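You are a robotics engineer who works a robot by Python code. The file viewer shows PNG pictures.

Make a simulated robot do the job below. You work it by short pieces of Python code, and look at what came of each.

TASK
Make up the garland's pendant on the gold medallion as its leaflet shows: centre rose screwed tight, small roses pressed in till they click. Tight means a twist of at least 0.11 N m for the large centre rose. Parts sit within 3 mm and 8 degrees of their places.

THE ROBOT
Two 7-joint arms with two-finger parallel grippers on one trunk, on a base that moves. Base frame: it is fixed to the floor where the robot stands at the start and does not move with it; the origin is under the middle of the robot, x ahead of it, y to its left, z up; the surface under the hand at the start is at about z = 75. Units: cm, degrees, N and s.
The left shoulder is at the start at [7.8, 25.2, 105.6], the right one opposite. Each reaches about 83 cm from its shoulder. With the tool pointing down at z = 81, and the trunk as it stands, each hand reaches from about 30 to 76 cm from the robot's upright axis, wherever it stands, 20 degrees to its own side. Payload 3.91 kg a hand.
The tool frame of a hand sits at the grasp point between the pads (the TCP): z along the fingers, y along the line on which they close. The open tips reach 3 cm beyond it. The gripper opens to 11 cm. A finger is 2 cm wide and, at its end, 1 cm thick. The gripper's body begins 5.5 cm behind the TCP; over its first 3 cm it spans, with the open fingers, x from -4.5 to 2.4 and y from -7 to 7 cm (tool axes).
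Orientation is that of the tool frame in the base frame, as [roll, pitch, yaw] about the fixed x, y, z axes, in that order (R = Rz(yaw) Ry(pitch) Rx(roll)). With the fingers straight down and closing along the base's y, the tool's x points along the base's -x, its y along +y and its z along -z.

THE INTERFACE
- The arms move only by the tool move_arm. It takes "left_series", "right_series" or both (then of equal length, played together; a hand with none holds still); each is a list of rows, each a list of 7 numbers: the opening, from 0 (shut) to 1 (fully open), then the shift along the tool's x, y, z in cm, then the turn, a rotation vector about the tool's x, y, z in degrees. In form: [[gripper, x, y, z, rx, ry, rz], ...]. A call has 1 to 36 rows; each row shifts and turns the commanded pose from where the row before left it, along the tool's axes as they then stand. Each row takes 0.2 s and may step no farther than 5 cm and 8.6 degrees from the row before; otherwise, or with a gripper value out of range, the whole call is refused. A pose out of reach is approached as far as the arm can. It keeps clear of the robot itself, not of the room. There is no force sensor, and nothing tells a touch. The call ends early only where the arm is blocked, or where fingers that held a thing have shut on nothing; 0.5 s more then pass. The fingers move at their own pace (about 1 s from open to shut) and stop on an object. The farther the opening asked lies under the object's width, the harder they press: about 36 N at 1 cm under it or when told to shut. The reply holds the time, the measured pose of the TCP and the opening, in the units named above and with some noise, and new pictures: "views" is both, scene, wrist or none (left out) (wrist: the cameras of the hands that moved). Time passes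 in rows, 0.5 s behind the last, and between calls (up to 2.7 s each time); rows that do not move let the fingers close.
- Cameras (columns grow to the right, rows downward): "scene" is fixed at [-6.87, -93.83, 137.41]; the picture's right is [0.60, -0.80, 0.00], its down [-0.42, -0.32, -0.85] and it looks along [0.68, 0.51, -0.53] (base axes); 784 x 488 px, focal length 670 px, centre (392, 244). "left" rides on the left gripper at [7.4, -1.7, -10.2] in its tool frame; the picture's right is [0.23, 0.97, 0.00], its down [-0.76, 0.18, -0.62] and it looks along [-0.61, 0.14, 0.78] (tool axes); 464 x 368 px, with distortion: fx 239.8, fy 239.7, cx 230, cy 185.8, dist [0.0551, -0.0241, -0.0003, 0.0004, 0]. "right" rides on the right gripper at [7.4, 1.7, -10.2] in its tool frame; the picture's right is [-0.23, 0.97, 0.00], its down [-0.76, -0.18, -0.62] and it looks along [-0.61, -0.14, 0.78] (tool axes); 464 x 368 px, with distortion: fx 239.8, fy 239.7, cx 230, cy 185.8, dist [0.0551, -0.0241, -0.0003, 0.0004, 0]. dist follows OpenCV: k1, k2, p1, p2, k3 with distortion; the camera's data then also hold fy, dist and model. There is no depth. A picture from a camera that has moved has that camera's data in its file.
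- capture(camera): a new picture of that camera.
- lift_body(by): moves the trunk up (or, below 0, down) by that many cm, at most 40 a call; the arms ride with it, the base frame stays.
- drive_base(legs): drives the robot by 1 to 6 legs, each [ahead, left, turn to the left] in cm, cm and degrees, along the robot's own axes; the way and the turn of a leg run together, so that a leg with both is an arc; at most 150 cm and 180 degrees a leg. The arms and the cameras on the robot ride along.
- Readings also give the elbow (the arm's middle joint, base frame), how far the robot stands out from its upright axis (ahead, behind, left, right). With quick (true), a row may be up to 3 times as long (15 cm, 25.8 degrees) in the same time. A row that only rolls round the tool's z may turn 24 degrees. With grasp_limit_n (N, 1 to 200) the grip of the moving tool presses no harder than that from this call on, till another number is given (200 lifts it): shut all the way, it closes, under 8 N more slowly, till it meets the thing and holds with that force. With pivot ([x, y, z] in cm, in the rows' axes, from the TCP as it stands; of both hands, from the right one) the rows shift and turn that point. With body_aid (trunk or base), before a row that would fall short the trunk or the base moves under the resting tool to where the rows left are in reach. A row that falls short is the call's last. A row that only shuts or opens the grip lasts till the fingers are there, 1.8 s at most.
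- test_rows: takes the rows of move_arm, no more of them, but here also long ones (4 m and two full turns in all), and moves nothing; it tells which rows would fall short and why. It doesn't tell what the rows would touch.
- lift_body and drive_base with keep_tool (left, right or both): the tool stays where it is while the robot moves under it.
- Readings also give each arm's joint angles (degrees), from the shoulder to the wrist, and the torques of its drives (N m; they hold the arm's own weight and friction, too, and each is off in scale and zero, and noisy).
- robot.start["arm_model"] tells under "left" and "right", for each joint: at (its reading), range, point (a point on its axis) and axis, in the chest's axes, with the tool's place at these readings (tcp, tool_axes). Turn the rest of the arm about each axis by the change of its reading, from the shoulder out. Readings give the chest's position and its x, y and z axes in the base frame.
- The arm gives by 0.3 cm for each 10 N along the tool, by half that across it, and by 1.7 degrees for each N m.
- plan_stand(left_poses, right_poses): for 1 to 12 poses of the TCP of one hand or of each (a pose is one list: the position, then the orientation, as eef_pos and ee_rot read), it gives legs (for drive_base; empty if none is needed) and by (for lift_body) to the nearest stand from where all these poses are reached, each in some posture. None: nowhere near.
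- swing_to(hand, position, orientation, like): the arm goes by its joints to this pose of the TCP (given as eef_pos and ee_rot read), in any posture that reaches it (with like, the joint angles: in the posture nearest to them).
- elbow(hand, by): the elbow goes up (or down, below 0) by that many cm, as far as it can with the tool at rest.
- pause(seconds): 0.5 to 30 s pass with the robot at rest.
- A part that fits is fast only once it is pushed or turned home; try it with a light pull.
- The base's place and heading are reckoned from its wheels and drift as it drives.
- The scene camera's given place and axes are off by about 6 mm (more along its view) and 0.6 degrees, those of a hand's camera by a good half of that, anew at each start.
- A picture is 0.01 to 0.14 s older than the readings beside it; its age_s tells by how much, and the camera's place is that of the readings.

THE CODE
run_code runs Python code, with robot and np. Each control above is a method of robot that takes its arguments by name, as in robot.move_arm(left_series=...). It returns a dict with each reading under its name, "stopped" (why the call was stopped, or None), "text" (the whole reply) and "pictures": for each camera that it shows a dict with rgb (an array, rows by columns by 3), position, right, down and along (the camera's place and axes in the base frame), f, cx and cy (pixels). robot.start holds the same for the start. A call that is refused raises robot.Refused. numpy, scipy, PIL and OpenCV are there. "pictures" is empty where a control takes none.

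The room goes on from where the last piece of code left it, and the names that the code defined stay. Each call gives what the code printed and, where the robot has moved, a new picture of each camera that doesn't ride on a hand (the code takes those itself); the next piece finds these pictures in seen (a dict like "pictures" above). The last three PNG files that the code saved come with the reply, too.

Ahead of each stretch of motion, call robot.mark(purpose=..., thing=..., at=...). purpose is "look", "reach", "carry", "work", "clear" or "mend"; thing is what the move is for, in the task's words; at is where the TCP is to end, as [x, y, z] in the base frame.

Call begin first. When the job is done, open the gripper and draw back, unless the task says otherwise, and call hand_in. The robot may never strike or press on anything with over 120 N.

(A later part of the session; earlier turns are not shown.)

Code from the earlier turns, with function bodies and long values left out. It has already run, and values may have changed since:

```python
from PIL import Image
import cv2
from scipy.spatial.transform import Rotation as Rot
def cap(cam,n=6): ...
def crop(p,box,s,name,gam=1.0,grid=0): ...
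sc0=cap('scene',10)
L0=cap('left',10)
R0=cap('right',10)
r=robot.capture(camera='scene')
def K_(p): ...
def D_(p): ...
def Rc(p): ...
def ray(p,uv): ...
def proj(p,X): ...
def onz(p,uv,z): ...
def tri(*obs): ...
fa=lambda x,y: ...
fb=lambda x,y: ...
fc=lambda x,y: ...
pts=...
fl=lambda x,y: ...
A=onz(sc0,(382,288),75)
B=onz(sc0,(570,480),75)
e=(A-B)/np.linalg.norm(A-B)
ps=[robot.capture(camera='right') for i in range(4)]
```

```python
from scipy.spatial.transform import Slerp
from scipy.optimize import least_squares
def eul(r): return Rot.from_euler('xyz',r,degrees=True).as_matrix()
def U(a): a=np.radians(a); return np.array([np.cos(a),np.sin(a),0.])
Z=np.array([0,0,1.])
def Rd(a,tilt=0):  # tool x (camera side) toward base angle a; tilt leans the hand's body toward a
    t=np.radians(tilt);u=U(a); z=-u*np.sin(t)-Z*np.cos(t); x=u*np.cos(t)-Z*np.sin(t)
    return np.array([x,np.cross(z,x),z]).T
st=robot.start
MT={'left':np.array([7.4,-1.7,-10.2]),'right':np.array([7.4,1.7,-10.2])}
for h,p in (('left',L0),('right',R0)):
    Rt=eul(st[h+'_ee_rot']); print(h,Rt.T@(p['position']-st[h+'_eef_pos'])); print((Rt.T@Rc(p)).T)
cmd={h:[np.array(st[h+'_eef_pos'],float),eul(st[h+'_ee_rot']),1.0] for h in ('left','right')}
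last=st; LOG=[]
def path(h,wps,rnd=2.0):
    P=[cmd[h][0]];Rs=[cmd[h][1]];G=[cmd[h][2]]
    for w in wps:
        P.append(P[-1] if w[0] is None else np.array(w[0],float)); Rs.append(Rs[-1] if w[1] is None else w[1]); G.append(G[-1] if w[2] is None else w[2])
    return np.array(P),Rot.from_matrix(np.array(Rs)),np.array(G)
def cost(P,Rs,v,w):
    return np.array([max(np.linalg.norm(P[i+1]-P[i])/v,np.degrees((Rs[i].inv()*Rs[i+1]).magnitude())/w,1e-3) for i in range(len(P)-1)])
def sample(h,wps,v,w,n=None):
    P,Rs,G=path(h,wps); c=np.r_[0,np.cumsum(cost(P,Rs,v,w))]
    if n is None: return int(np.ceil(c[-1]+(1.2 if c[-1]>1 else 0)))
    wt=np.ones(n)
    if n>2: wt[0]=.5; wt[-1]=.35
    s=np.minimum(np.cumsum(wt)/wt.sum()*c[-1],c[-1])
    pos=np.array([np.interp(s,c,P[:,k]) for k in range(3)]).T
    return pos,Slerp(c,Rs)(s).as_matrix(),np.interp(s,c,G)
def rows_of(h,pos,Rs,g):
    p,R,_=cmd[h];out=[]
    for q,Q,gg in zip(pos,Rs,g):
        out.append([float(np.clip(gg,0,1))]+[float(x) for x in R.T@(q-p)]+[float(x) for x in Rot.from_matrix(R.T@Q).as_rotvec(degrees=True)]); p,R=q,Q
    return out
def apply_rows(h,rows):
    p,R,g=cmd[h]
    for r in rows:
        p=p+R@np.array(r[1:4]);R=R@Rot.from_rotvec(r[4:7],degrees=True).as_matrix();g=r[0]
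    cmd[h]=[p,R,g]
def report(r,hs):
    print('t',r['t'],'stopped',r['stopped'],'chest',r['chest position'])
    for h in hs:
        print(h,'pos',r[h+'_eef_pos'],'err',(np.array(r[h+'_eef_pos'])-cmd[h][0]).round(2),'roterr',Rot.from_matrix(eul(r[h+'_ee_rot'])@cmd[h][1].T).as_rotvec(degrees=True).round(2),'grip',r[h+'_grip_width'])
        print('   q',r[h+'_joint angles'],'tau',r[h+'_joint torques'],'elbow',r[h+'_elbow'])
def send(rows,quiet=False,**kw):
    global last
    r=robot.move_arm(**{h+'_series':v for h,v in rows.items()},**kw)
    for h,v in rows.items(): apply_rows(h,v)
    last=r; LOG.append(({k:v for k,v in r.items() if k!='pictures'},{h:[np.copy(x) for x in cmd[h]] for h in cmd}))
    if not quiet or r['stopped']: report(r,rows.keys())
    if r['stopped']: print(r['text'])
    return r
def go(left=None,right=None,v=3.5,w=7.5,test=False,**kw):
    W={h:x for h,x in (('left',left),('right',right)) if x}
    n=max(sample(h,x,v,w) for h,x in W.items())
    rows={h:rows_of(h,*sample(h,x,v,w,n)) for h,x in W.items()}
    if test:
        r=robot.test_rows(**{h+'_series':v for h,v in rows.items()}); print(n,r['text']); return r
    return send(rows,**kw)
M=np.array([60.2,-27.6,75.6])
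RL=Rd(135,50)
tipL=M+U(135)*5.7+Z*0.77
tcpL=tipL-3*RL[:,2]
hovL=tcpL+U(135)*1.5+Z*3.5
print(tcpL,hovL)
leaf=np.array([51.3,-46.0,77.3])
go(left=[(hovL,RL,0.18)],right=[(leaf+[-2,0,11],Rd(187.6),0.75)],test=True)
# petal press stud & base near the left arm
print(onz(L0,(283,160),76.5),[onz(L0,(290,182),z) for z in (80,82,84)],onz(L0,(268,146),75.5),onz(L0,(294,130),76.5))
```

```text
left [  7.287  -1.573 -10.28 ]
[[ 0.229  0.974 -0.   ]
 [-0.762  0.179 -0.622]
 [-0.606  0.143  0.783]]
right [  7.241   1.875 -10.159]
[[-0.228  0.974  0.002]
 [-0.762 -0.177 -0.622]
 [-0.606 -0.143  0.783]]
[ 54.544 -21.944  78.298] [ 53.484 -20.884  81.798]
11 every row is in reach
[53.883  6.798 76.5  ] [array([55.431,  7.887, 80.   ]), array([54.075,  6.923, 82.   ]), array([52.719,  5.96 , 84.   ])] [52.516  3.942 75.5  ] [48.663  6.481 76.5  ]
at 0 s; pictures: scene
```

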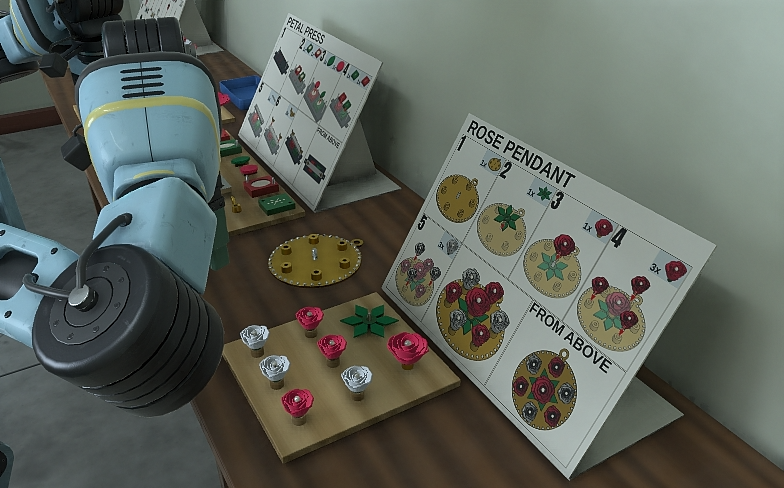

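```python
robot.mark(purpose='reach',thing='leaf star (right hand) and medallion rim (left hand)',at=[51.3,-46.0,79.6])
r=go(left=[(hovL,RL,0.18)],right=[(leaf+[-1,0,10],Rd(187.6),0.75)])
V={}
def snap(name,cams=('scene','left','right'),n=6):
    V[name]={c:cap(c,n) for c in cams}; V[name]['r']={k:v for k,v in last.items() if k!='pictures'}; V[name]['cmd']={h:[np.copy(x) for x in cmd[h]] for h in cmd}
    return V[name]
V['0']={'scene':sc0,'left':L0,'right':R0,'r':st}
v=snap('1')
def full(v,s=3):
    for c,nm in (('scene','a.png'),('left','b.png'),('right','c.png')):
        if c in v:
            H,W=v[c]['rgb'].shape[:2]; crop(v[c],(0,0,W,H),2 if c=='scene' else s,nm,0.8,50)
full(v)
for h in ('left','right'):
    p=v[h];Rt=eul(r[h+'_ee_rot']); print(h,Rt.T@(p['position']-r[h+'_eef_pos'])); print((Rt.T@Rc(p)).T)
```

```text
t 2.7 stopped None chest [5.98, 0.01, 106.74]
left pos [53.47, -20.8, 81.81] err [-0.01  0.08  0.01] roterr [ 0.28  0.   -0.07] grip 1.98
   q [111.2, -4.2, -97.4, 83.9, -144.1, 51.5, -117.1] tau [16.05, -0.36, 7.71, 0.61, -0.7, -0.22, 0.18] elbow [39.9, 20.01, 98.62]
right pos [50.51, -45.79, 87.26] err [ 0.21  0.21 -0.04] roterr [ 0.01 -0.1  -0.1 ] grip 8.31
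   q [-12.0, 119.9, 28.1, 95.9, 110.0, -68.6, 12.8] tau [10.18, 11.61, 7.28, -1.92, -0.2, 0.01, -0.14] elbow [22.27, -53.31, 116.17]
left [  7.354  -1.766 -10.354]
[[ 0.228  0.974 -0.002]
 [-0.761  0.177 -0.625]
 [-0.608  0.145  0.781]]
right [  7.43    1.656 -10.133]
[[-0.227  0.974  0.   ]
 [-0.763 -0.177 -0.622]
 [-0.605 -0.141  0.783]]
at 3 s; pictures: scene, a.png, b.png, c.png
```

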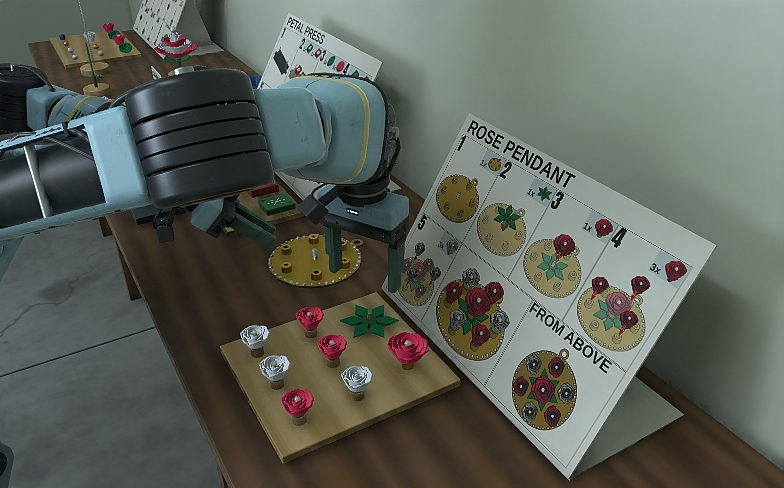

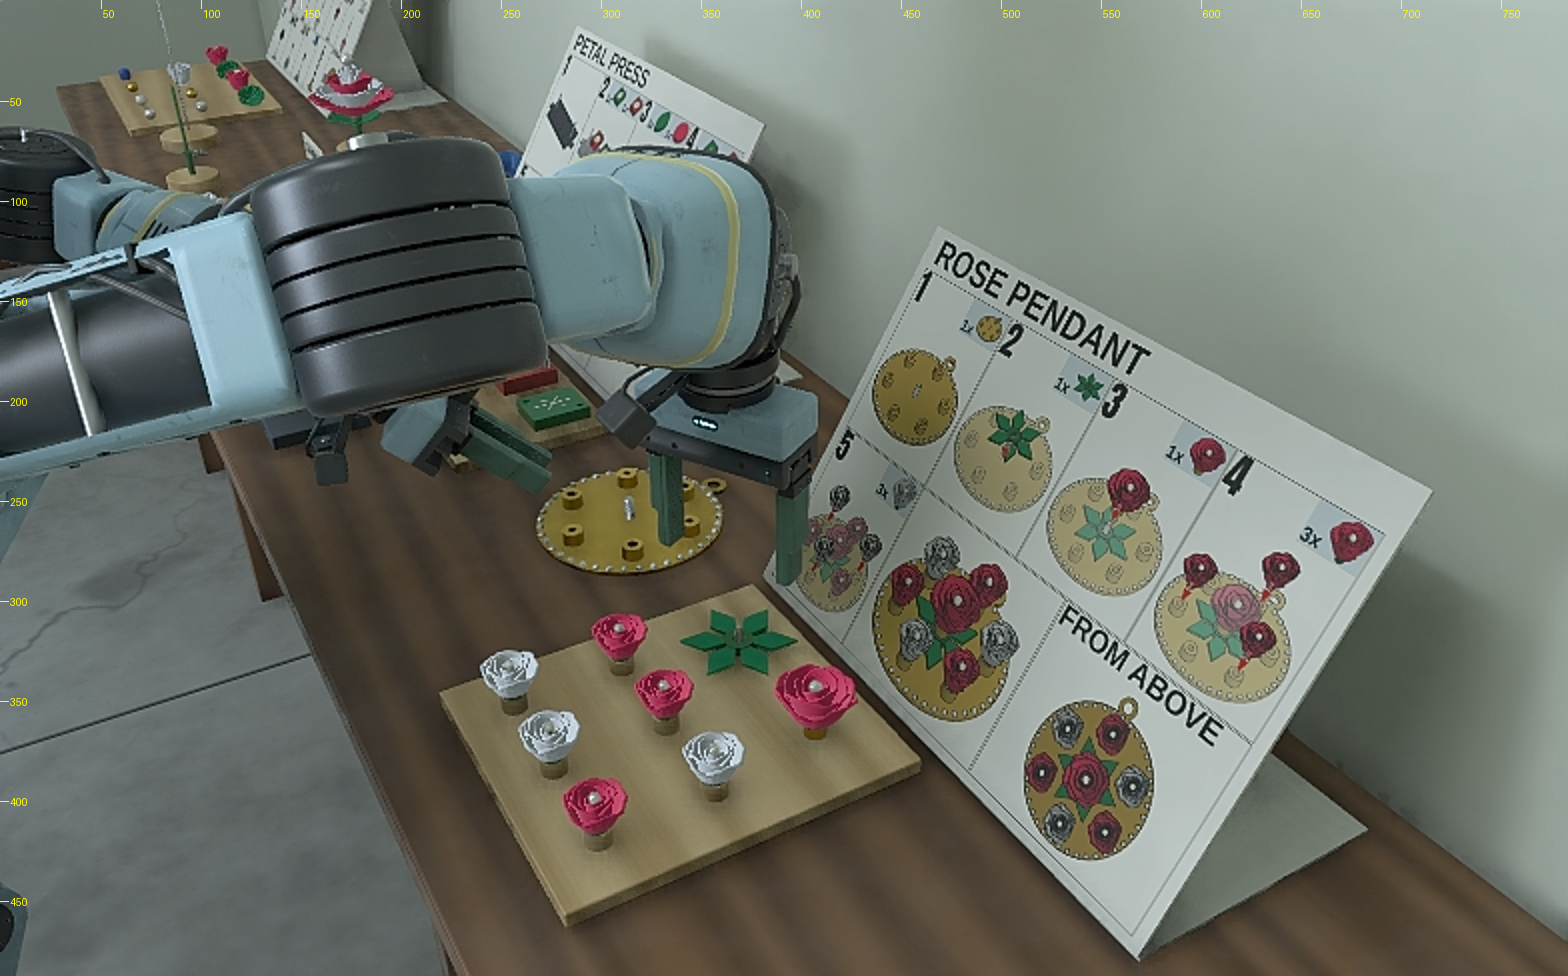

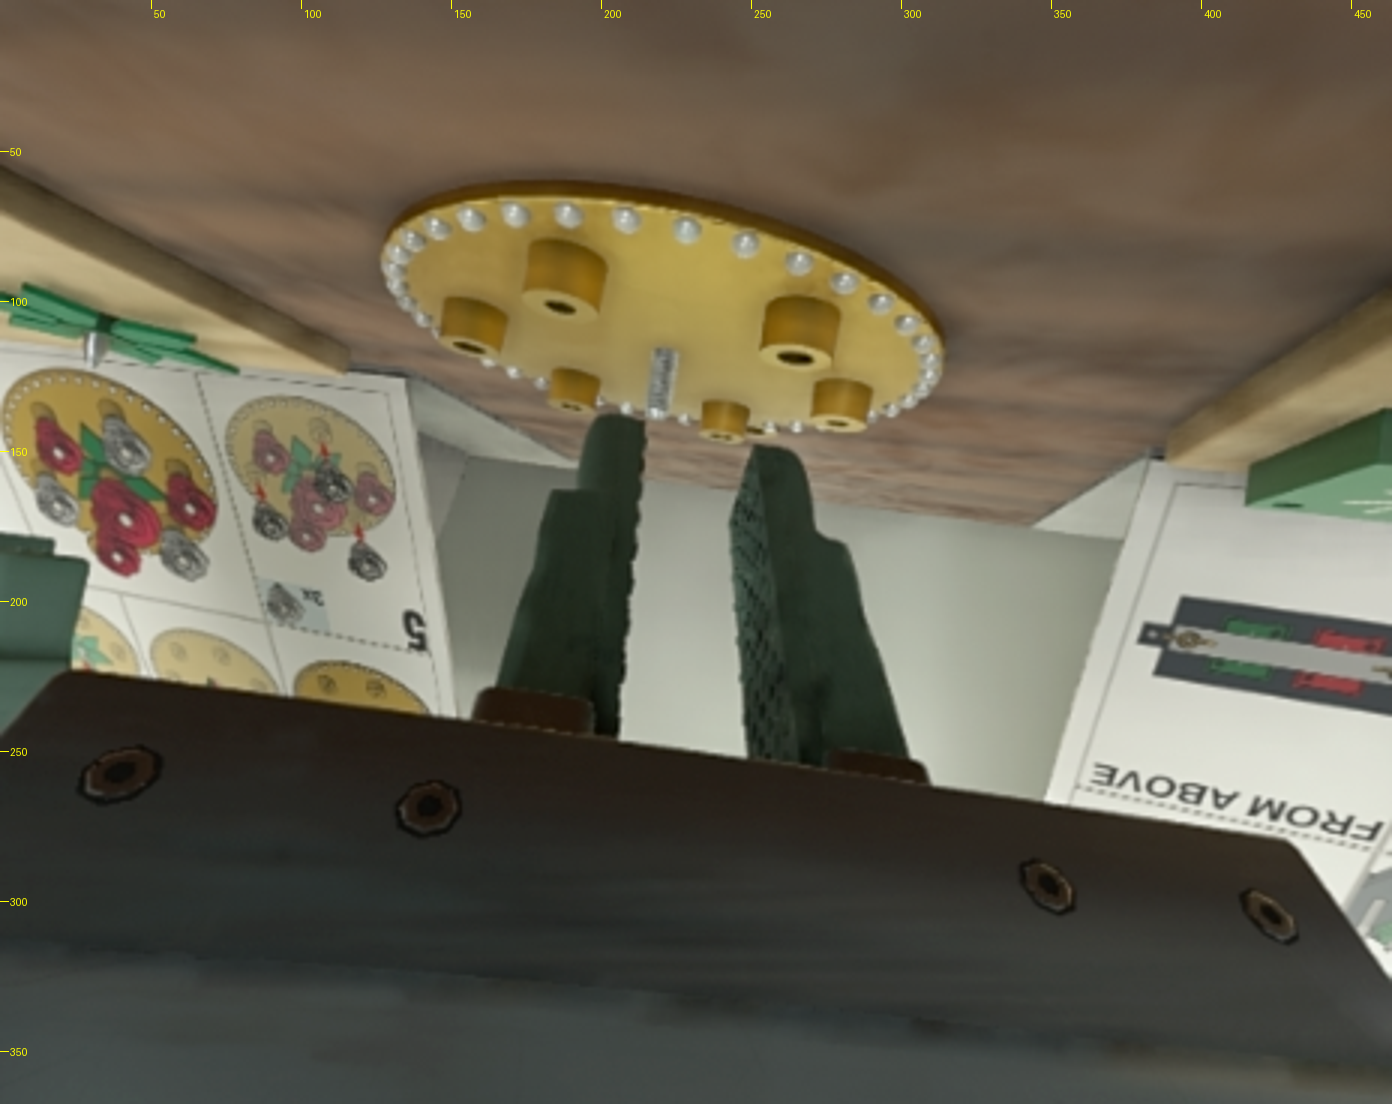

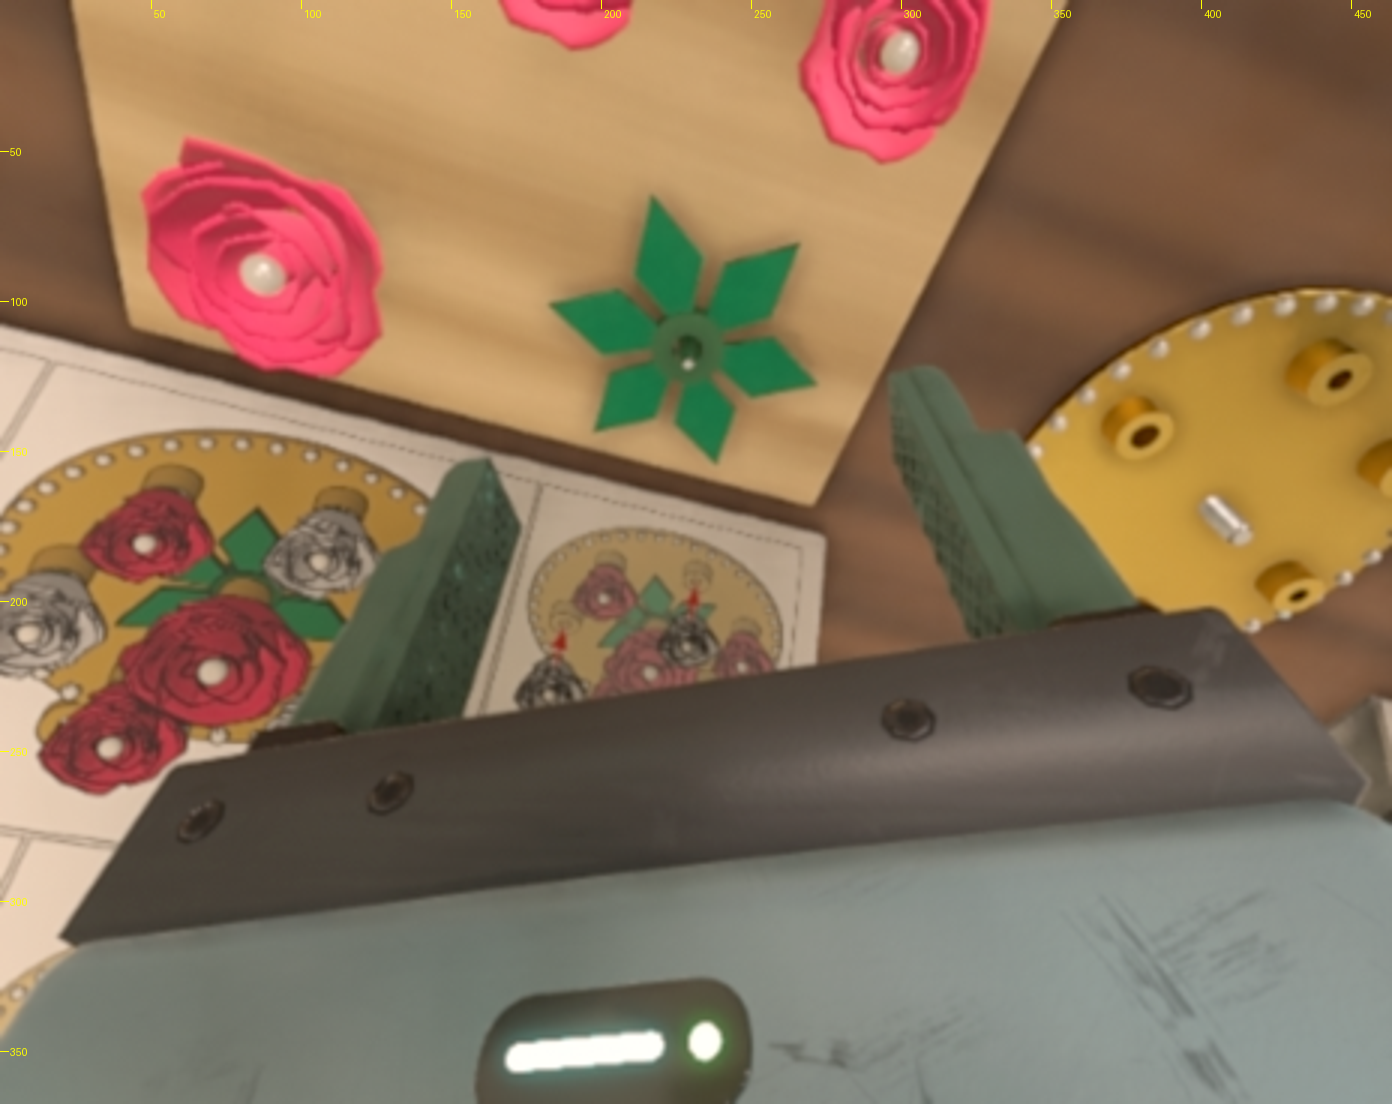

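```python
from scipy import ndimage as ndi
def orth(A):
    u,s,vt=np.linalg.svd(A); return u@vt
MR={'left':orth(np.array([[0.228,0.974,0],[-0.762,0.178,-0.6228],[-0.6064,0.142,0.7824]]).T),'right':orth(np.array([[-0.228,0.974,0],[-0.762,-0.178,-0.6228],[-0.6064,-0.142,0.7824]]).T)}
MT={'left':np.array([7.37,-1.725,-10.22]),'right':np.array([7.37,1.725,-10.22])}
def tool(p,h):
    R=orth(Rc(p))@MR[h].T; return p['position']-R@MT[h],R
for k in ('0','1'):
    for h in ('left','right'):
        p,R=tool(V[k][h],h); print(k,h,p,Rot.from_matrix(R).as_euler('xyz',degrees=True),V[k]['r'][h+'_eef_pos'],V[k]['r'][h+'_ee_rot'])
print(cmd['left'][0],cmd['right'][0])
def blob(p,uv,rad,kind):
    a=p['rgb'].astype(float); s=6
    x0,y0=int(uv[0]-rad-1),int(uv[1]-rad-1); n=int(2*rad+4)
    if x0<0 or y0<0 or x0+n>a.shape[1] or y0+n>a.shape[0]: return None
    w=a[y0:y0+n,x0:x0+n]
    f={'dark':-(w[...,0]+w[...,1]),'blue':w[...,2],'green':w[...,1],'pearl':w[...,1]/(w[...,0]+10)}[kind]
    f=cv2.resize(f,None,fx=s,fy=s,interpolation=cv2.INTER_CUBIC)
    yy,xx=np.mgrid[:n*s,:n*s]; X=x0+(xx+.5)/s;Y=y0+(yy+.5)/s
    d=np.hypot(X-uv[0],Y-uv[1])
    fi=np.where(d<rad*.55,f,-1e9); i=np.unravel_index(fi.argmax(),f.shape)
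    bg=np.median(f[(d<rad)&(d>rad*.6)]); th=(f[i]+bg)/2
    lab,_=ndi.label((f>th)&(d<rad+1)); m=lab==lab[i]
    return np.array([X[m].mean(),Y[m].mean()])
OBS=[]  # (view,cam,name,uv,sigma)
def add(view,cam,name,uv,kind=None,rad=4,sig=None):
    uv=np.array(uv,float)
    if kind:
        q=blob(V[view][cam],uv,rad,kind)
        if q is None: return
        if np.linalg.norm(q-uv)>1.0: print('shift',view,cam,name,q-uv)
        uv=q
    OBS[:]=[o for o in OBS if o[:3]!=(view,cam,name)]
    OBS.append((view,cam,name,uv,sig or (0.25 if kind else 0.5)))
for k,(a,b) in pts.items():
    kind='pearl' if k in('r1','r2','r3','big') else 'dark' if k[0]=='s' else None
    add('0','scene',k,a,kind,4.5 if kind=='pearl' else 3,sig=.8 if k[0] in 'wl' else None)
    if k not in('big','s2'): add('0','right',k,b,kind,4.5 if kind=='pearl' else 2.5,sig=.8 if k[0] in 'wl' else 0.4)
for k,uv in dict(s0=(956,250),s1=(643,181),s5=(985,442)).items(): add('0','scene',k,fb(*uv),'dark',3)
for k,uv in dict(s4=(190,376),s3=(591,363),s5=(194,685)).items(): add('0','left',k,fl(*uv),'dark',5)
t3=lambda x,y:(x/3,y/3)
for k,uv in dict(s3=(560,307),s2=(795,358),s4=(470,347),s1=(838,423)).items(): add('1','left',k,t3(*uv),'dark',6 if k in('s3','s2') else 4.5)
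for k,uv in dict(s3=(1340,379),s4=(1146,436),s5=(1298,595)).items(): add('1','right',k,t3(*uv),'dark',6 if k!='s5' else 4.5)
add('1','right','r3',t3(899,52),'pearl',10);add('1','right','big',t3(262,275),'pearl',12)
for k,uv in dict(l1=(802,241),l2=(652,193),l3=(547,304),l4=(594,433),l5=(717,465),l6=(819,384)).items(): add('1','right',k,t3(*uv),sig=.8)
add('1','right','c2',t3(815,505));add('1','right','c3',t3(130,324));add('0','scene','c3',fa(1473,599))
add('0','scene','c4',(219.7,346.2));add('0','right','c4',fc(886,212))
add('1','left','c2',t3(345,373),sig=1)
print(len(OBS))
CAL={c:np.zeros(6) for c in ('scene','left','right')}
def corr(p,c,x=None,dv=None):
    x=CAL[c] if x is None else x
    if dv is not None: x=x+dv
    R=orth(Rc(p)); q=dict(p); q['position']=p['position']+R@x[:3]
    R2=R@Rot.from_rotvec(x[3:],degrees=True).as_matrix(); q['right'],q['down'],q['along']=R2.T
    return q
def fproj(p,X):
    c=(np.atleast_2d(X)-p['position'])@Rc(p); x=c[:,0]/c[:,2];y=c[:,1]/c[:,2];k1,k2,p1,p2,k3=D_(p);r2=x*x+y*y;f=1+k1*r2+k2*r2*r2
    return np.c_[p['f']*(x*f+2*p1*x*y+p2*(r2+2*x*x))+p['cx'],p.get('fy',p['f'])*(y*f+p1*(r2+2*y*y)+2*p2*x*y)+p['cy']]
MED=np.array([60.2,-27.6,76.9,-15,5.5,7.2,75.8,0.]) # cx,cy,z socket top,yaw,R sockets,R pearls,z pearls,pearl phase
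def medpt(n,m):
    if n[0]=='s': return np.r_[m[:2],m[2]]+U(m[3]+60*int(n[1]))*m[4]
    return np.r_[m[:2],m[6]]+U(m[3]+m[7]+9*int(n[1:]))*m[5]
PT={};DV={}
def BA(sv=(0.02,0.03),verbose=True):
    global MED
    names=sorted({o[2] for o in OBS if o[2][0] not in 'sp'})
    names=[n for n in names if sum(o[2]==n for o in OBS)>1]
    obs=[o for o in OBS if o[2][0] in 'sp' or o[2] in names]
    vs=sorted({o[:2] for o in obs})
    for n in names:
        if n not in PT: PT[n]=tri(*[(V[o[0]][o[1]],o[3]) for o in obs if o[2]==n])[0]
    cams=['scene','left','right']
    x0=np.r_[np.concatenate([CAL[c] for c in cams]),MED,np.concatenate([PT[n] for n in names]),np.zeros(6*len(vs))]
    sp=np.r_[.4,.4,.6,.35,.35,.35,[.2]*3,[.22]*3,[.2]*3,[.22]*3]
    grp={k:[o for o in obs if o[:2]==k] for k in vs}
    def f(x):
        m=x[18:26];P=dict(zip(names,x[26:26+3*len(names)].reshape(-1,3)));dv=x[26+3*len(names):].reshape(-1,6);out=[]
        for j,k in enumerate(vs):
            i=cams.index(k[1]);q=corr(V[k[0]][k[1]],k[1],x[6*i:6*i+6],dv[j] if i else None)
            g=grp[k];X=np.array([P[o[2]] if o[2] in P else medpt(o[2],m) for o in g])
            out.append(((fproj(q,X)-np.array([o[3] for o in g]))/np.array([o[4] for o in g])[:,None]).ravel())
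        return np.r_[np.concatenate(out),x[:18]/sp,(dv/np.r_[[sv[0]]*3,[sv[1]]*3]).ravel(),(m[5:]-MED[5:])/5]
    s=least_squares(f,x0,loss='soft_l1',f_scale=2); x=s.x
    sd=np.sqrt(np.diag(np.linalg.inv(s.jac.T@s.jac)))
    for i,c in enumerate(cams): CAL[c]=x[6*i:6*i+6]; print(c,CAL[c],'+-',sd[6*i:6*i+6])
    MED=x[18:26];print('MED',MED,'+-',sd[18:26])
    for j,n in enumerate(names):
        PT[n]=x[26+3*j:29+3*j]
        if verbose: print(n,PT[n],sd[26+3*j:29+3*j])
    for j,k in enumerate(vs): DV[k]=x[26+3*len(names):].reshape(-1,6)[j]
    res=f(x);i=0
    for k in vs:
        g=grp[k];rr=res[i:i+2*len(g)].reshape(-1,2)*np.array([o[4] for o in g])[:,None];i+=2*len(g)
        print(k,len(g),'rms',np.sqrt((rr**2).mean()).round(2),DV[k].round(2),[(o[2],e.round(1).tolist()) for o,e in zip(g,rr) if np.abs(e).max()>2.5*o[4]])
BA()
```

```text
0 left [42.974 -4.477 99.015] [179.988  -0.039 179.969] [42.9, -4.64, 98.96] [180.0, 0.0, 179.9]
0 right [ 29.521 -36.707  99.366] [-179.813    0.158 -179.913] [29.4, -36.84, 99.43] [-179.9, 0.2, -179.9]
1 left [ 53.398 -20.738  81.934] [179.587  49.905 134.762] [53.47, -20.8, 81.81] [179.7, 49.8, 134.7]
1 right [ 50.445 -45.857  87.162] [ 179.99     0.015 -172.43 ] [50.51, -45.79, 87.26] [180.0, 0.1, -172.5]
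[ 53.484 -20.884  81.798] [ 50.3 -46.   87.3]
59
scene [-0.113  0.554 -0.774 -0.191 -0.399 -0.151] +- [0.271 0.302 0.339 0.154 0.135 0.18 ]
left [ 0.296 -0.416  0.281  0.359  0.     0.244] +- [0.139 0.179 0.104 0.167 0.159 0.12 ]
right [ 0.239 -0.037 -0.807  0.252  0.174 -0.056] +- [0.174 0.131 0.138 0.121 0.117 0.145]
MED [ 59.497 -27.057  76.62  -14.468   5.51    7.2    75.8     0.   ] +- [0.098 0.155 0.15  0.182 0.023 5.    5.    5.   ]
big [ 46.913 -55.36   80.24 ] [0.107 0.184 0.16 ]
c1 [ 26.077 -52.98   76.135] [0.124 0.19  0.183]
c2 [ 57.574 -41.634  76.202] [0.107 0.171 0.165]
c3 [ 49.01  -62.346  76.188] [0.119 0.203 0.174]
c4 [ 34.533 -32.215  76.193] [0.134 0.179 0.217]
l1 [ 48.269 -42.25   76.805] [0.127 0.177 0.226]
l2 [ 46.686 -46.221  76.755] [0.118 0.179 0.212]
l3 [ 49.243 -49.603  76.874] [0.129 0.184 0.21 ]
l4 [ 53.567 -49.031  76.744] [0.153 0.185 0.222]
l5 [ 55.097 -45.078  76.851] [0.172 0.182 0.238]
l6 [ 52.518 -41.7    76.801] [0.158 0.18  0.243]
r1 [ 31.233 -50.6    79.891] [0.118 0.18  0.17 ]
r2 [ 41.312 -47.168  79.923] [0.118 0.176 0.168]
r3 [ 44.01  -40.665  79.931] [0.098 0.165 0.161]
w1 [ 33.913 -44.127  79.937] [0.146 0.189 0.217]
w2 [ 36.576 -37.548  79.854] [0.16  0.191 0.237]
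('0', 'left') 3 rms 0.06 [-0. -0. -0.  0. -0. -0.] []
('0', 'right') 16 rms 0.15 [ 0.    0.    0.   -0.01  0.   -0.  ] []
('0', 'scene') 22 rms 0.16 [-0.  0. -0.  0. -0.  0.] []
('1', 'left') 5 rms 0.09 [ 0. -0.  0.  0.  0.  0.] []
('1', 'right') 13 rms 15.45 [ 0.   -0.01 -0.    0.01  0.    0.  ] [('s5', [-78.2, -9.9])]
at 3 s; pictures: none, as the robot has not moved
```

```python
OBS[:]=[(o[0],o[1],'s0',o[3],o[4]) if o[:3]==('1','right','s5') else o for o in OBS]
BA()
def C(view,cam): return corr(V[view][cam],cam,dv=DV.get((view,cam)) if cam!='scene' else None)
q=C('1','left')
for uv in [(471,217),(515,213),(568,213),(626,218),(686,229),(745,244),(798,262),(845,281),(880,302)]:
    b=blob(q,t3(*uv),8,'blue'); X=onz(q,b,MED[2]-1.05)-np.r_[MED[:2],0]; print(b,np.hypot(*X[:2]),np.degrees(np.arctan2(X[1],X[0]))-MED[3])
crop(V['1']['right'],(120,50,360,230),6,'c.png',0.7,20)
crop(V['1']['left'],(120,50,330,230),6,'b.png',0.7,20)
```

```text
scene [-0.132  0.423 -0.721 -0.278 -0.428 -0.264] +- [0.272 0.295 0.34  0.153 0.137 0.184]
left [ 0.233 -0.491  0.326  0.384  0.07   0.233] +- [0.137 0.187 0.106 0.171 0.163 0.119]
right [ 0.242 -0.098 -0.899  0.164  0.11  -0.089] +- [0.174 0.132 0.142 0.12  0.117 0.149]
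MED [ 59.41  -27.039  76.579 -14.352   5.477   7.2    75.8     0.   ] +- [0.098 0.155 0.155 0.187 0.024 5.    5.    5.   ]
big [ 46.835 -55.372  80.312] [0.107 0.184 0.164]
c1 [ 26.017 -53.012  76.189] [0.125 0.191 0.187]
c2 [ 57.552 -41.642  76.19 ] [0.107 0.172 0.169]
c3 [ 48.933 -62.354  76.284] [0.119 0.203 0.179]
c4 [ 34.479 -32.229  76.169] [0.135 0.18  0.22 ]
l1 [ 48.209 -42.271  76.831] [0.127 0.177 0.229]
l2 [ 46.621 -46.243  76.797] [0.119 0.179 0.215]
l3 [ 49.173 -49.624  76.933] [0.129 0.185 0.214]
l4 [ 53.491 -49.052  76.811] [0.153 0.185 0.225]
l5 [ 55.024 -45.1    76.908] [0.173 0.182 0.243]
l6 [ 52.456 -41.72   76.834] [0.158 0.181 0.246]
r1 [ 31.175 -50.629  79.94 ] [0.118 0.18  0.173]
r2 [ 41.242 -47.189  79.966] [0.118 0.176 0.172]
r3 [ 43.944 -40.678  79.948] [0.098 0.166 0.166]
w1 [ 33.851 -44.152  79.962] [0.146 0.19  0.219]
w2 [ 36.517 -37.565  79.856] [0.16  0.192 0.239]
('0', 'left') 3 rms 0.1 [-0. -0. -0.  0. -0.  0.] []
('0', 'right') 16 rms 0.17 [ 0.   -0.    0.    0.01  0.01 -0.01] []
('0', 'scene') 22 rms 0.16 [-0. -0.  0. -0. -0. -0.] []
('1', 'left') 5 rms 0.13 [ 0. -0.  0.  0.  0.  0.] []
('1', 'right') 13 rms 10.26 [-0.    0.   -0.01 -0.   -0.01  0.01] [('s0', [-51.1, 11.4])]
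[156.125  73.245] 7.367713018113447 190.35520459611254
[171.168  71.697] 7.345681530471169 180.9915836818676
[189.036  71.942] 7.316292574250048 171.6749385436515
[208.329  73.657] 7.3181699794558295 162.4843079543819
[228.821  77.456] 7.284596291820601 153.08027506912455
[248.547  82.156] 7.314465869621505 143.80673453746647
[266.672  87.732] 7.374827169675019 134.71086864033887
[281.994  94.628] 7.363128277984512 125.40129065328526
[294.042 100.688] 7.446252690806703 117.08119589655215
at 3 s; pictures: c.png, b.png
```

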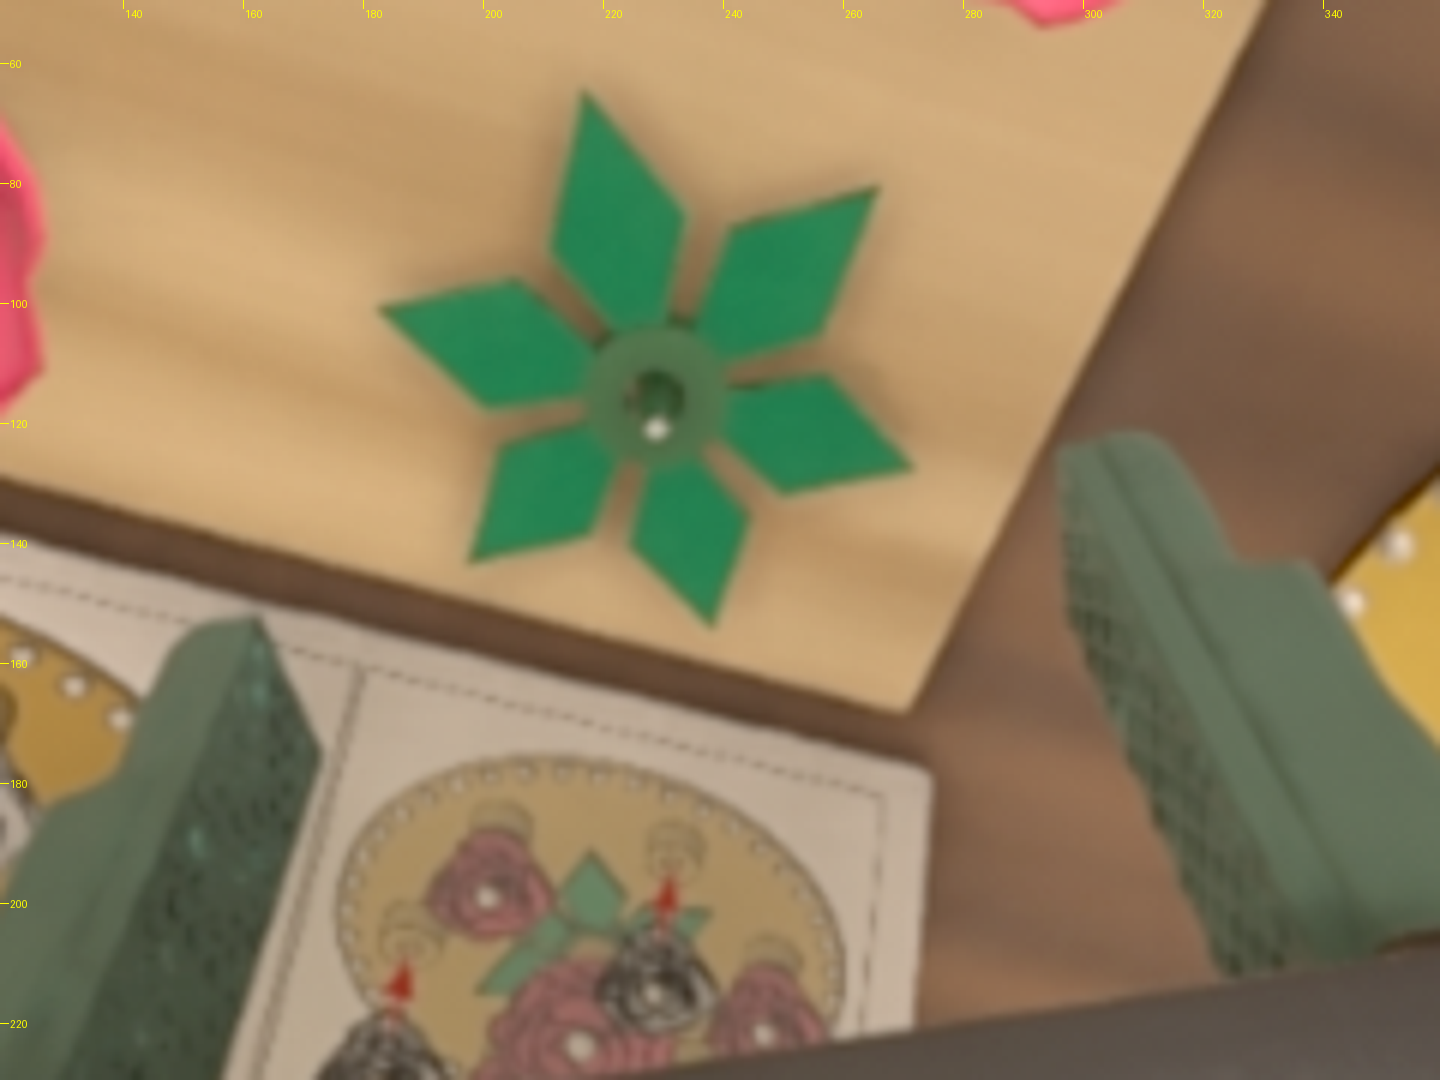

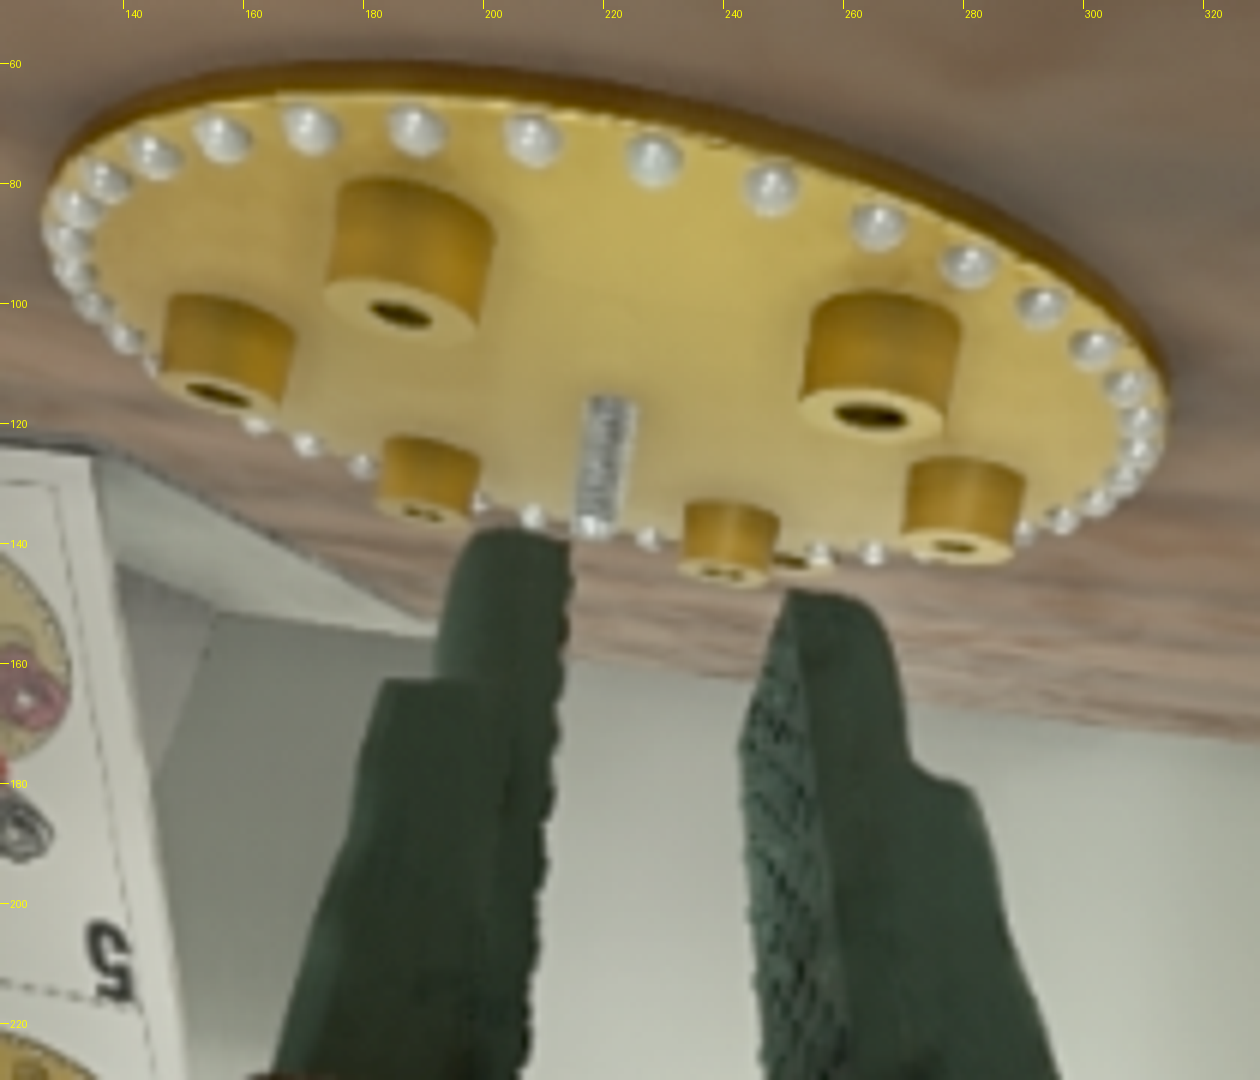

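```python
OBS[:]=[(o[0],o[1],'s1',o[3],o[4]) if o[:3]==('1','right','s0') else o for o in OBS]
for i,uv in enumerate([(471,217),(515,213),(568,213),(626,218),(686,229),(745,244),(798,262),(845,281),(880,302)]):
    pass
f6=lambda x,y:(120+x/6,50+y/6)
for i,uv in zip(range(23,9,-1),[(107,181),(155,157),(222,139),(312,131),(417,131),(533,141),(654,161),(772,189),(878,226),(969,265),(1041,306),(1094,347),(1127,386)]): add('1','left','p%d'%i,f6(*uv),sig=.5)
add('1','left','s5',f6(422,513),sig=.5);add('1','left','s0',f6(722,574),sig=.5)
BA(verbose=False)
def autopearls(view,cam,rad,maxd=2.5,sig=.45):
    q=C(view,cam);a=V[view][cam]['rgb'].astype(float);got=[]
    for i in range(40):
        uv=fproj(q,medpt('p%d'%i,MED))[0]; b=blob(q,uv,rad,'blue')
        if b is None or np.linalg.norm(b-uv)>maxd: continue
        c=a[int(b[1]),int(b[0])]
        inn=fproj(q,medpt('p%d'%i,MED)*.91+.09*np.r_[MED[:2],MED[6]])[0]
        if not(0<inn[0]<a.shape[1] and 0<inn[1]<a.shape[0]): continue
        g=a[int(inn[1]),int(inn[0])]
        if c[2]>110 and c[2]>.6*c[0] and g[2]<.62*g[0] and g[0]>g[1]>.65*g[0]: add(view,cam,'p%d'%i,b,sig=sig);got.append(i)
    print(view,cam,got)
autopearls('1','right',6,4);autopearls('0','left',5,3);
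BA()
def tproj(h,X,cal=True):
    p=dict(V['0'][h]);p['position']=MT[h];p['right'],p['down'],p['along']=MR[h].T
    return corr(p,h) if X is None else fproj(corr(p,h) if cal else p,np.array(X,float))
w=8.25/2
X=[[1,-w,3],[-1,-w,3],[1,w,3],[-1,w,3]]
print(np.array([f6(258,616),f6(322,757),f6(1056,447),f6(1066,620)]));print(tproj('right',X));print(tproj('right',X,False))
w=.99
X=[[1,-w,3],[1,w,3],[-1,w,3]]
print(np.array([f6(572,538),f6(786,590),f6(738,745)]));print(tproj('left',X));print(tproj('left',X,False))
```

```text
scene [-0.14   0.393 -0.776 -0.274 -0.35  -0.125] +- [0.265 0.285 0.332 0.148 0.134 0.175]
left [ 0.236 -0.363  0.365  0.4   -0.175  0.355] +- [0.129 0.165 0.102 0.144 0.151 0.097]
right [ 0.179 -0.052 -0.843  0.121  0.181 -0.088] +- [0.161 0.124 0.129 0.111 0.109 0.139]
MED [ 59.475 -27.175  76.68  -14.775   5.504   7.452  75.657   0.194] +- [0.09  0.145 0.139 0.143 0.022 0.036 0.141 0.148]
('0', 'left') 3 rms 0.02 [-0. -0. -0.  0. -0. -0.] []
('0', 'right') 16 rms 0.15 [-0.   -0.    0.    0.01 -0.01 -0.  ] []
('0', 'scene') 22 rms 0.14 [ 0.  0.  0. -0.  0.  0.] []
('1', 'left') 20 rms 0.16 [ 0.   -0.    0.    0.    0.    0.01] []
('1', 'right') 13 rms 0.1 [ 0.    0.   -0.01 -0.    0.01  0.  ] []
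1 right [5, 6, 8, 20, 21, 22, 23, 24, 25, 26, 27, 28, 29]
0 left [16, 17, 18, 19, 20, 21, 22, 23, 24, 25, 26, 27, 32, 33, 35, 36, 37, 38]
scene [-0.009  0.322 -0.745 -0.299 -0.403 -0.195] +- [0.259 0.276 0.302 0.144 0.132 0.174]
left [ 0.198 -0.3    0.408  0.482 -0.232  0.4  ] +- [0.12  0.148 0.089 0.123 0.134 0.093]
right [ 0.132 -0.015 -0.852  0.09   0.155 -0.175] +- [0.147 0.117 0.106 0.102 0.103 0.131]
MED [ 59.458 -27.232  76.716 -14.773   5.491   7.461  75.721  -0.023] +- [0.085 0.136 0.128 0.143 0.019 0.025 0.129 0.106]
big [ 46.954 -55.467  80.361] [0.087 0.16  0.137]
c1 [ 26.123 -53.116  76.294] [0.105 0.167 0.166]
c2 [ 57.572 -41.768  76.325] [0.102 0.152 0.149]
c3 [ 49.068 -62.451  76.319] [0.101 0.178 0.155]
c4 [ 34.545 -32.381  76.314] [0.121 0.16  0.2  ]
l1 [ 48.298 -42.387  76.917] [0.114 0.157 0.211]
l2 [ 46.722 -46.353  76.874] [0.103 0.157 0.195]
l3 [ 49.281 -49.726  76.998] [0.115 0.163 0.194]
l4 [ 53.601 -49.152  76.866] [0.142 0.164 0.206]
l5 [ 55.127 -45.201  76.966] [0.164 0.162 0.224]
l6 [ 52.543 -41.831  76.91 ] [0.149 0.162 0.229]
r1 [ 31.268 -50.734  80.04 ] [0.1   0.157 0.151]
r2 [ 41.335 -47.302  80.054] [0.104 0.154 0.148]
r3 [ 44.035 -40.81   80.043] [0.078 0.143 0.138]
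w1 [ 33.937 -44.269  80.071] [0.133 0.169 0.201]
w2 [ 36.594 -37.697  79.972] [0.15  0.173 0.222]
('0', 'left') 21 rms 0.19 [-0. -0. -0. -0. -0.  0.] []
('0', 'right') 16 rms 0.15 [-0.   -0.    0.    0.01 -0.   -0.  ] []
('0', 'scene') 22 rms 0.14 [ 0.  0.  0. -0. -0. -0.] []
('1', 'left') 20 rms 0.24 [ 0.   -0.    0.    0.01 -0.    0.01] []
('1', 'right') 26 rms 0.21 [ 0.    0.   -0.01 -0.01  0.01  0.  ] []
[[163.    152.667]
 [173.667 176.167]
 [296.    124.5  ]
 [297.667 153.333]]
[[163.063 150.736]
 [174.24  174.771]
 [289.493 124.231]
 [291.619 152.096]]
[[161.977 148.328]
 [173.945 173.753]
 [296.09  119.432]
 [297.912 149.28 ]]
[[215.333 139.667]
 [251.    148.333]
 [243.    174.167]]
[[214.495 137.062]
 [247.482 143.788]
 [239.233 171.064]]
[[217.615 131.212]
 [249.626 138.092]
 [241.163 164.97 ]]
at 3 s; pictures: none, as the robot has not moved
```

```python
FO=[('right',8.25,1,-1,f6(258,616)),('right',8.25,-1,-1,f6(322,757)),('right',8.25,1,1,f6(1056,447)),('right',8.25,-1,1,f6(1066,620)),
('right',11,1,-1,fc(270,478)),('right',11,-1,-1,fc(330,595)),('right',11,1,1,fc(1148,303)),('right',11,-1,1,fc(1146,440)),
('left',1.98,1,-1,f6(572,538)),('left',1.98,1,1,f6(786,590)),('left',1.98,-1,1,f6(738,745)),
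('left',11,1,-1,(134,124.5)),('left',11,-1,-1,(134.7,151)),('left',11,1,1,(321.5,162.5))]
FP=np.array([.2,.95,2.95])
def BA(sv=(0.03,0.04),verbose=True):
    global MED,FP
    names=sorted({o[2] for o in OBS if o[2][0] not in 'sp'})
    names=[n for n in names if sum(o[2]==n for o in OBS)>1]
    obs=[o for o in OBS if o[2][0] in 'sp' or o[2] in names]
    vs=sorted({o[:2] for o in obs})
    for n in names:
        if n not in PT: PT[n]=tri(*[(V[o[0]][o[1]],o[3]) for o in obs if o[2]==n])[0]
    cams=['scene','left','right'];N=29
    x0=np.r_[np.concatenate([CAL[c] for c in cams]),MED,FP,np.concatenate([PT[n] for n in names]),np.zeros(6*len(vs))]
    sp=np.r_[.4,.4,.9,.35,.35,.35,.25,.25,.5,[.25]*3,.25,.25,.5,[.25]*3]
    grp={k:[o for o in obs if o[:2]==k] for k in vs}
    tc={}
    for h in('left','right'):
        p=dict(V['0'][h]);p['position']=MT[h];p['right'],p['down'],p['along']=MR[h].T;tc[h]=p
    def f(x):
        m=x[18:26];fp=x[26:29];P=dict(zip(names,x[N:N+3*len(names)].reshape(-1,3)));dv=x[N+3*len(names):].reshape(-1,6);out=[]
        for j,k in enumerate(vs):
            i=cams.index(k[1]);q=corr(V[k[0]][k[1]],k[1],x[6*i:6*i+6],dv[j] if i else None)
            g=grp[k];X=np.array([P[o[2]] if o[2] in P else medpt(o[2],m) for o in g])
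            out.append(((fproj(q,X)-np.array([o[3] for o in g]))/np.array([o[4] for o in g])[:,None]).ravel())
        for i,h in((1,'left'),(2,'right')):
            g=[o for o in FO if o[0]==h]
            out.append((fproj(corr(tc[h],h,x[6*i:6*i+6]),np.array([[o[2]*fp[1],o[3]*(o[1]/2+fp[0]),fp[2]] for o in g]))-np.array([o[4] for o in g])).ravel()/.8)
        return np.r_[np.concatenate(out),x[:18]/sp,(dv/np.r_[[sv[0]]*3,[sv[1]]*3]).ravel(),(fp-[.15,.95,2.95])/.1]
    s=least_squares(f,x0,loss='soft_l1',f_scale=2); x=s.x
    sd=np.sqrt(np.diag(np.linalg.inv(s.jac.T@s.jac)))
    for i,c in enumerate(cams): CAL[c]=x[6*i:6*i+6]; print(c,CAL[c],'+-',sd[6*i:6*i+6])
    MED=x[18:26];FP=x[26:29];print('MED',MED,'+-',sd[18:26],'FP',FP)
    for j,n in enumerate(names):
        PT[n]=x[N+3*j:N+3+3*j]
        if verbose: print(n,PT[n],sd[N+3*j:N+3+3*j])
    for j,k in enumerate(vs): DV[k]=x[N+3*len(names):].reshape(-1,6)[j]
    res=f(x);i=0
    for k in vs:
        g=grp[k];rr=res[i:i+2*len(g)].reshape(-1,2)*np.array([o[4] for o in g])[:,None];i+=2*len(g)
        print(k,len(g),'rms',np.sqrt((rr**2).mean()).round(2),DV[k].round(2),[(o[2],e.round(1).tolist()) for o,e in zip(g,rr) if np.abs(e).max()>2.5*o[4]])
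    print('fingers',(res[i:i+2*len(FO)]*.8).round(1))
BA()
q=C('1','right')
LC=np.mean([PT['l%d'%i] for i in range(1,7)],0);print('leaf',LC,[ (np.degrees(np.arctan2(*(PT['l%d'%i]-LC)[1::-1]))%60).round(1) for i in range(1,7)])
for uv in [(686,213),(730,226),(826,332),(828,373),(786,496),(751,514),(628,543),(594,537),(499,444),(485,409),(517,277),(549,247)]:
    X=onz(q,f6(*uv),LC[2])-LC;print(np.hypot(*X[:2]).round(2),np.degrees(np.arctan2(X[1],X[0])).round(1),end=' | ')
print();print('hub',[onz(q,f6(*uv),LC[2]+.1) for uv in [(656,397),(585,397),(727,397),(627,400),(685,400)]])
ql=C('1','left')
def zon(p,uv,xy):
    o,d=ray(p,uv);t=(np.array(xy)-o[:2])@d[:2]/(d[:2]@d[:2]);return o+t*d
print('stud base/top',zon(ql,f6(611,401),MED[:2]),zon(ql,f6(594,530),MED[:2]),'w',np.linalg.norm(zon(ql,f6(581,450),MED[:2])-zon(ql,f6(631,456),MED[:2])))
s2=medpt('s2',MED);d=(ql['position']-s2);d[2]=0;d/=np.linalg.norm(d)
print('socket w',np.linalg.norm(onz(ql,f6(799,405),MED[2])-onz(ql,f6(944,428),MED[2])),'hole',np.linalg.norm(onz(ql,f6(834,410),MED[2])-onz(ql,f6(908,421),MED[2])),np.linalg.norm(onz(ql,f6(369,309),MED[2])-onz(ql,f6(432,322),MED[2])))
print('socket base',zon(ql,f6(888,290),(s2+d*.85)[:2]))
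crop(V['1']['left'],(0,60,130,140),10,'b.png',0.8,10)
```

```text
scene [ 0.242  0.46  -0.814 -0.331 -0.478 -0.286] +- [0.243 0.262 0.27  0.14  0.129 0.168]
left [ 0.052 -0.487  0.417  0.489 -0.144  0.337] +- [0.033 0.06  0.071 0.113 0.104 0.081]
right [-0.072 -0.108 -0.677  0.092  0.224 -0.286] +- [0.036 0.061 0.079 0.106 0.098 0.106]
MED [ 59.422 -27.38   76.529 -14.649   5.498   7.47   75.532  -0.022] +- [0.049 0.044 0.059 0.127 0.014 0.016 0.059 0.107] FP [0.124 0.956 3.001]
big [ 46.978 -55.648  80.184] [0.057 0.064 0.1  ]
c1 [ 26.138 -53.331  76.099] [0.073 0.08  0.136]
c2 [ 57.558 -41.926  76.145] [0.084 0.06  0.105]
c3 [ 49.112 -62.633  76.134] [0.075 0.092 0.122]
c4 [ 34.509 -32.58   76.129] [0.101 0.086 0.172]
l1 [ 48.292 -42.563  76.729] [0.097 0.071 0.185]
l2 [ 46.725 -46.533  76.688] [0.082 0.066 0.168]
l3 [ 49.293 -49.901  76.812] [0.096 0.074 0.167]
l4 [ 53.615 -49.317  76.678] [0.129 0.078 0.181]
l5 [ 55.132 -45.362  76.776] [0.152 0.078 0.2  ]
l6 [ 52.539 -41.996  76.721] [0.136 0.082 0.205]
r1 [ 31.276 -50.933  79.85 ] [0.068 0.065 0.118]
r2 [ 41.341 -47.483  79.867] [0.077 0.061 0.112]
r3 [ 44.024 -40.997  79.859] [0.049 0.039 0.095]
w1 [ 33.931 -44.464  79.886] [0.113 0.096 0.177]
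w2 [ 36.569 -37.888  79.789] [0.134 0.106 0.199]
('0', 'left') 21 rms 0.19 [-0. -0. -0. -0. -0. -0.] []
('0', 'right') 16 rms 0.15 [-0.01 -0.01  0.    0.01 -0.02 -0.  ] []
('0', 'scene') 22 rms 0.13 [-0.  0. -0. -0.  0. -0.] []
('1', 'left') 20 rms 0.25 [ 0.01 -0.01  0.02  0.01  0.    0.02] []
('1', 'right') 26 rms 0.21 [ 0.02 -0.   -0.03 -0.    0.02  0.  ] []
fingers [-0.9  0.8  0.5 -0.3  0.2 -0.4 -0.5 -0.8 -0.4  2.3  0.8 -0.4  0.7 -0.1  0.7 -0.5 -0.4  0.9 -0.6 -1.   0.   0.9  0.   0.2 -0.4 -0.2 -0.2  0.1]
leaf [ 50.933 -45.946  76.734] [np.float64(8.0), np.float64(8.0), np.float64(7.5), np.float64(8.5), np.float64(7.9), np.float64(7.9)]
2.6 165.7 | 2.6 151.5 | 2.65 104.6 | 2.58 91.1 | 2.67 45.0 | 2.52 31.5 | 2.58 -15.8 | 2.63 -28.1 | 2.59 -76.4 | 2.64 -89.3 | 2.63 -135.3 | 2.6 -149.2 | 
hub [array([ 50.972, -45.963,  76.834]), array([ 50.875, -47.031,  76.834]), array([ 51.07 , -44.895,  76.834]), array([ 50.978, -46.404,  76.834]), array([ 51.058, -45.53 ,  76.834])]
stud base/top [ 59.403 -27.401  75.423] [ 59.448 -27.35   77.356] w 0.7424436500570899
socket w 1.7202792894326318 hole 0.8731280148646903 0.7063375388271842
socket base [ 57.221 -21.668  75.394]
at 3 s; pictures: b.png
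```

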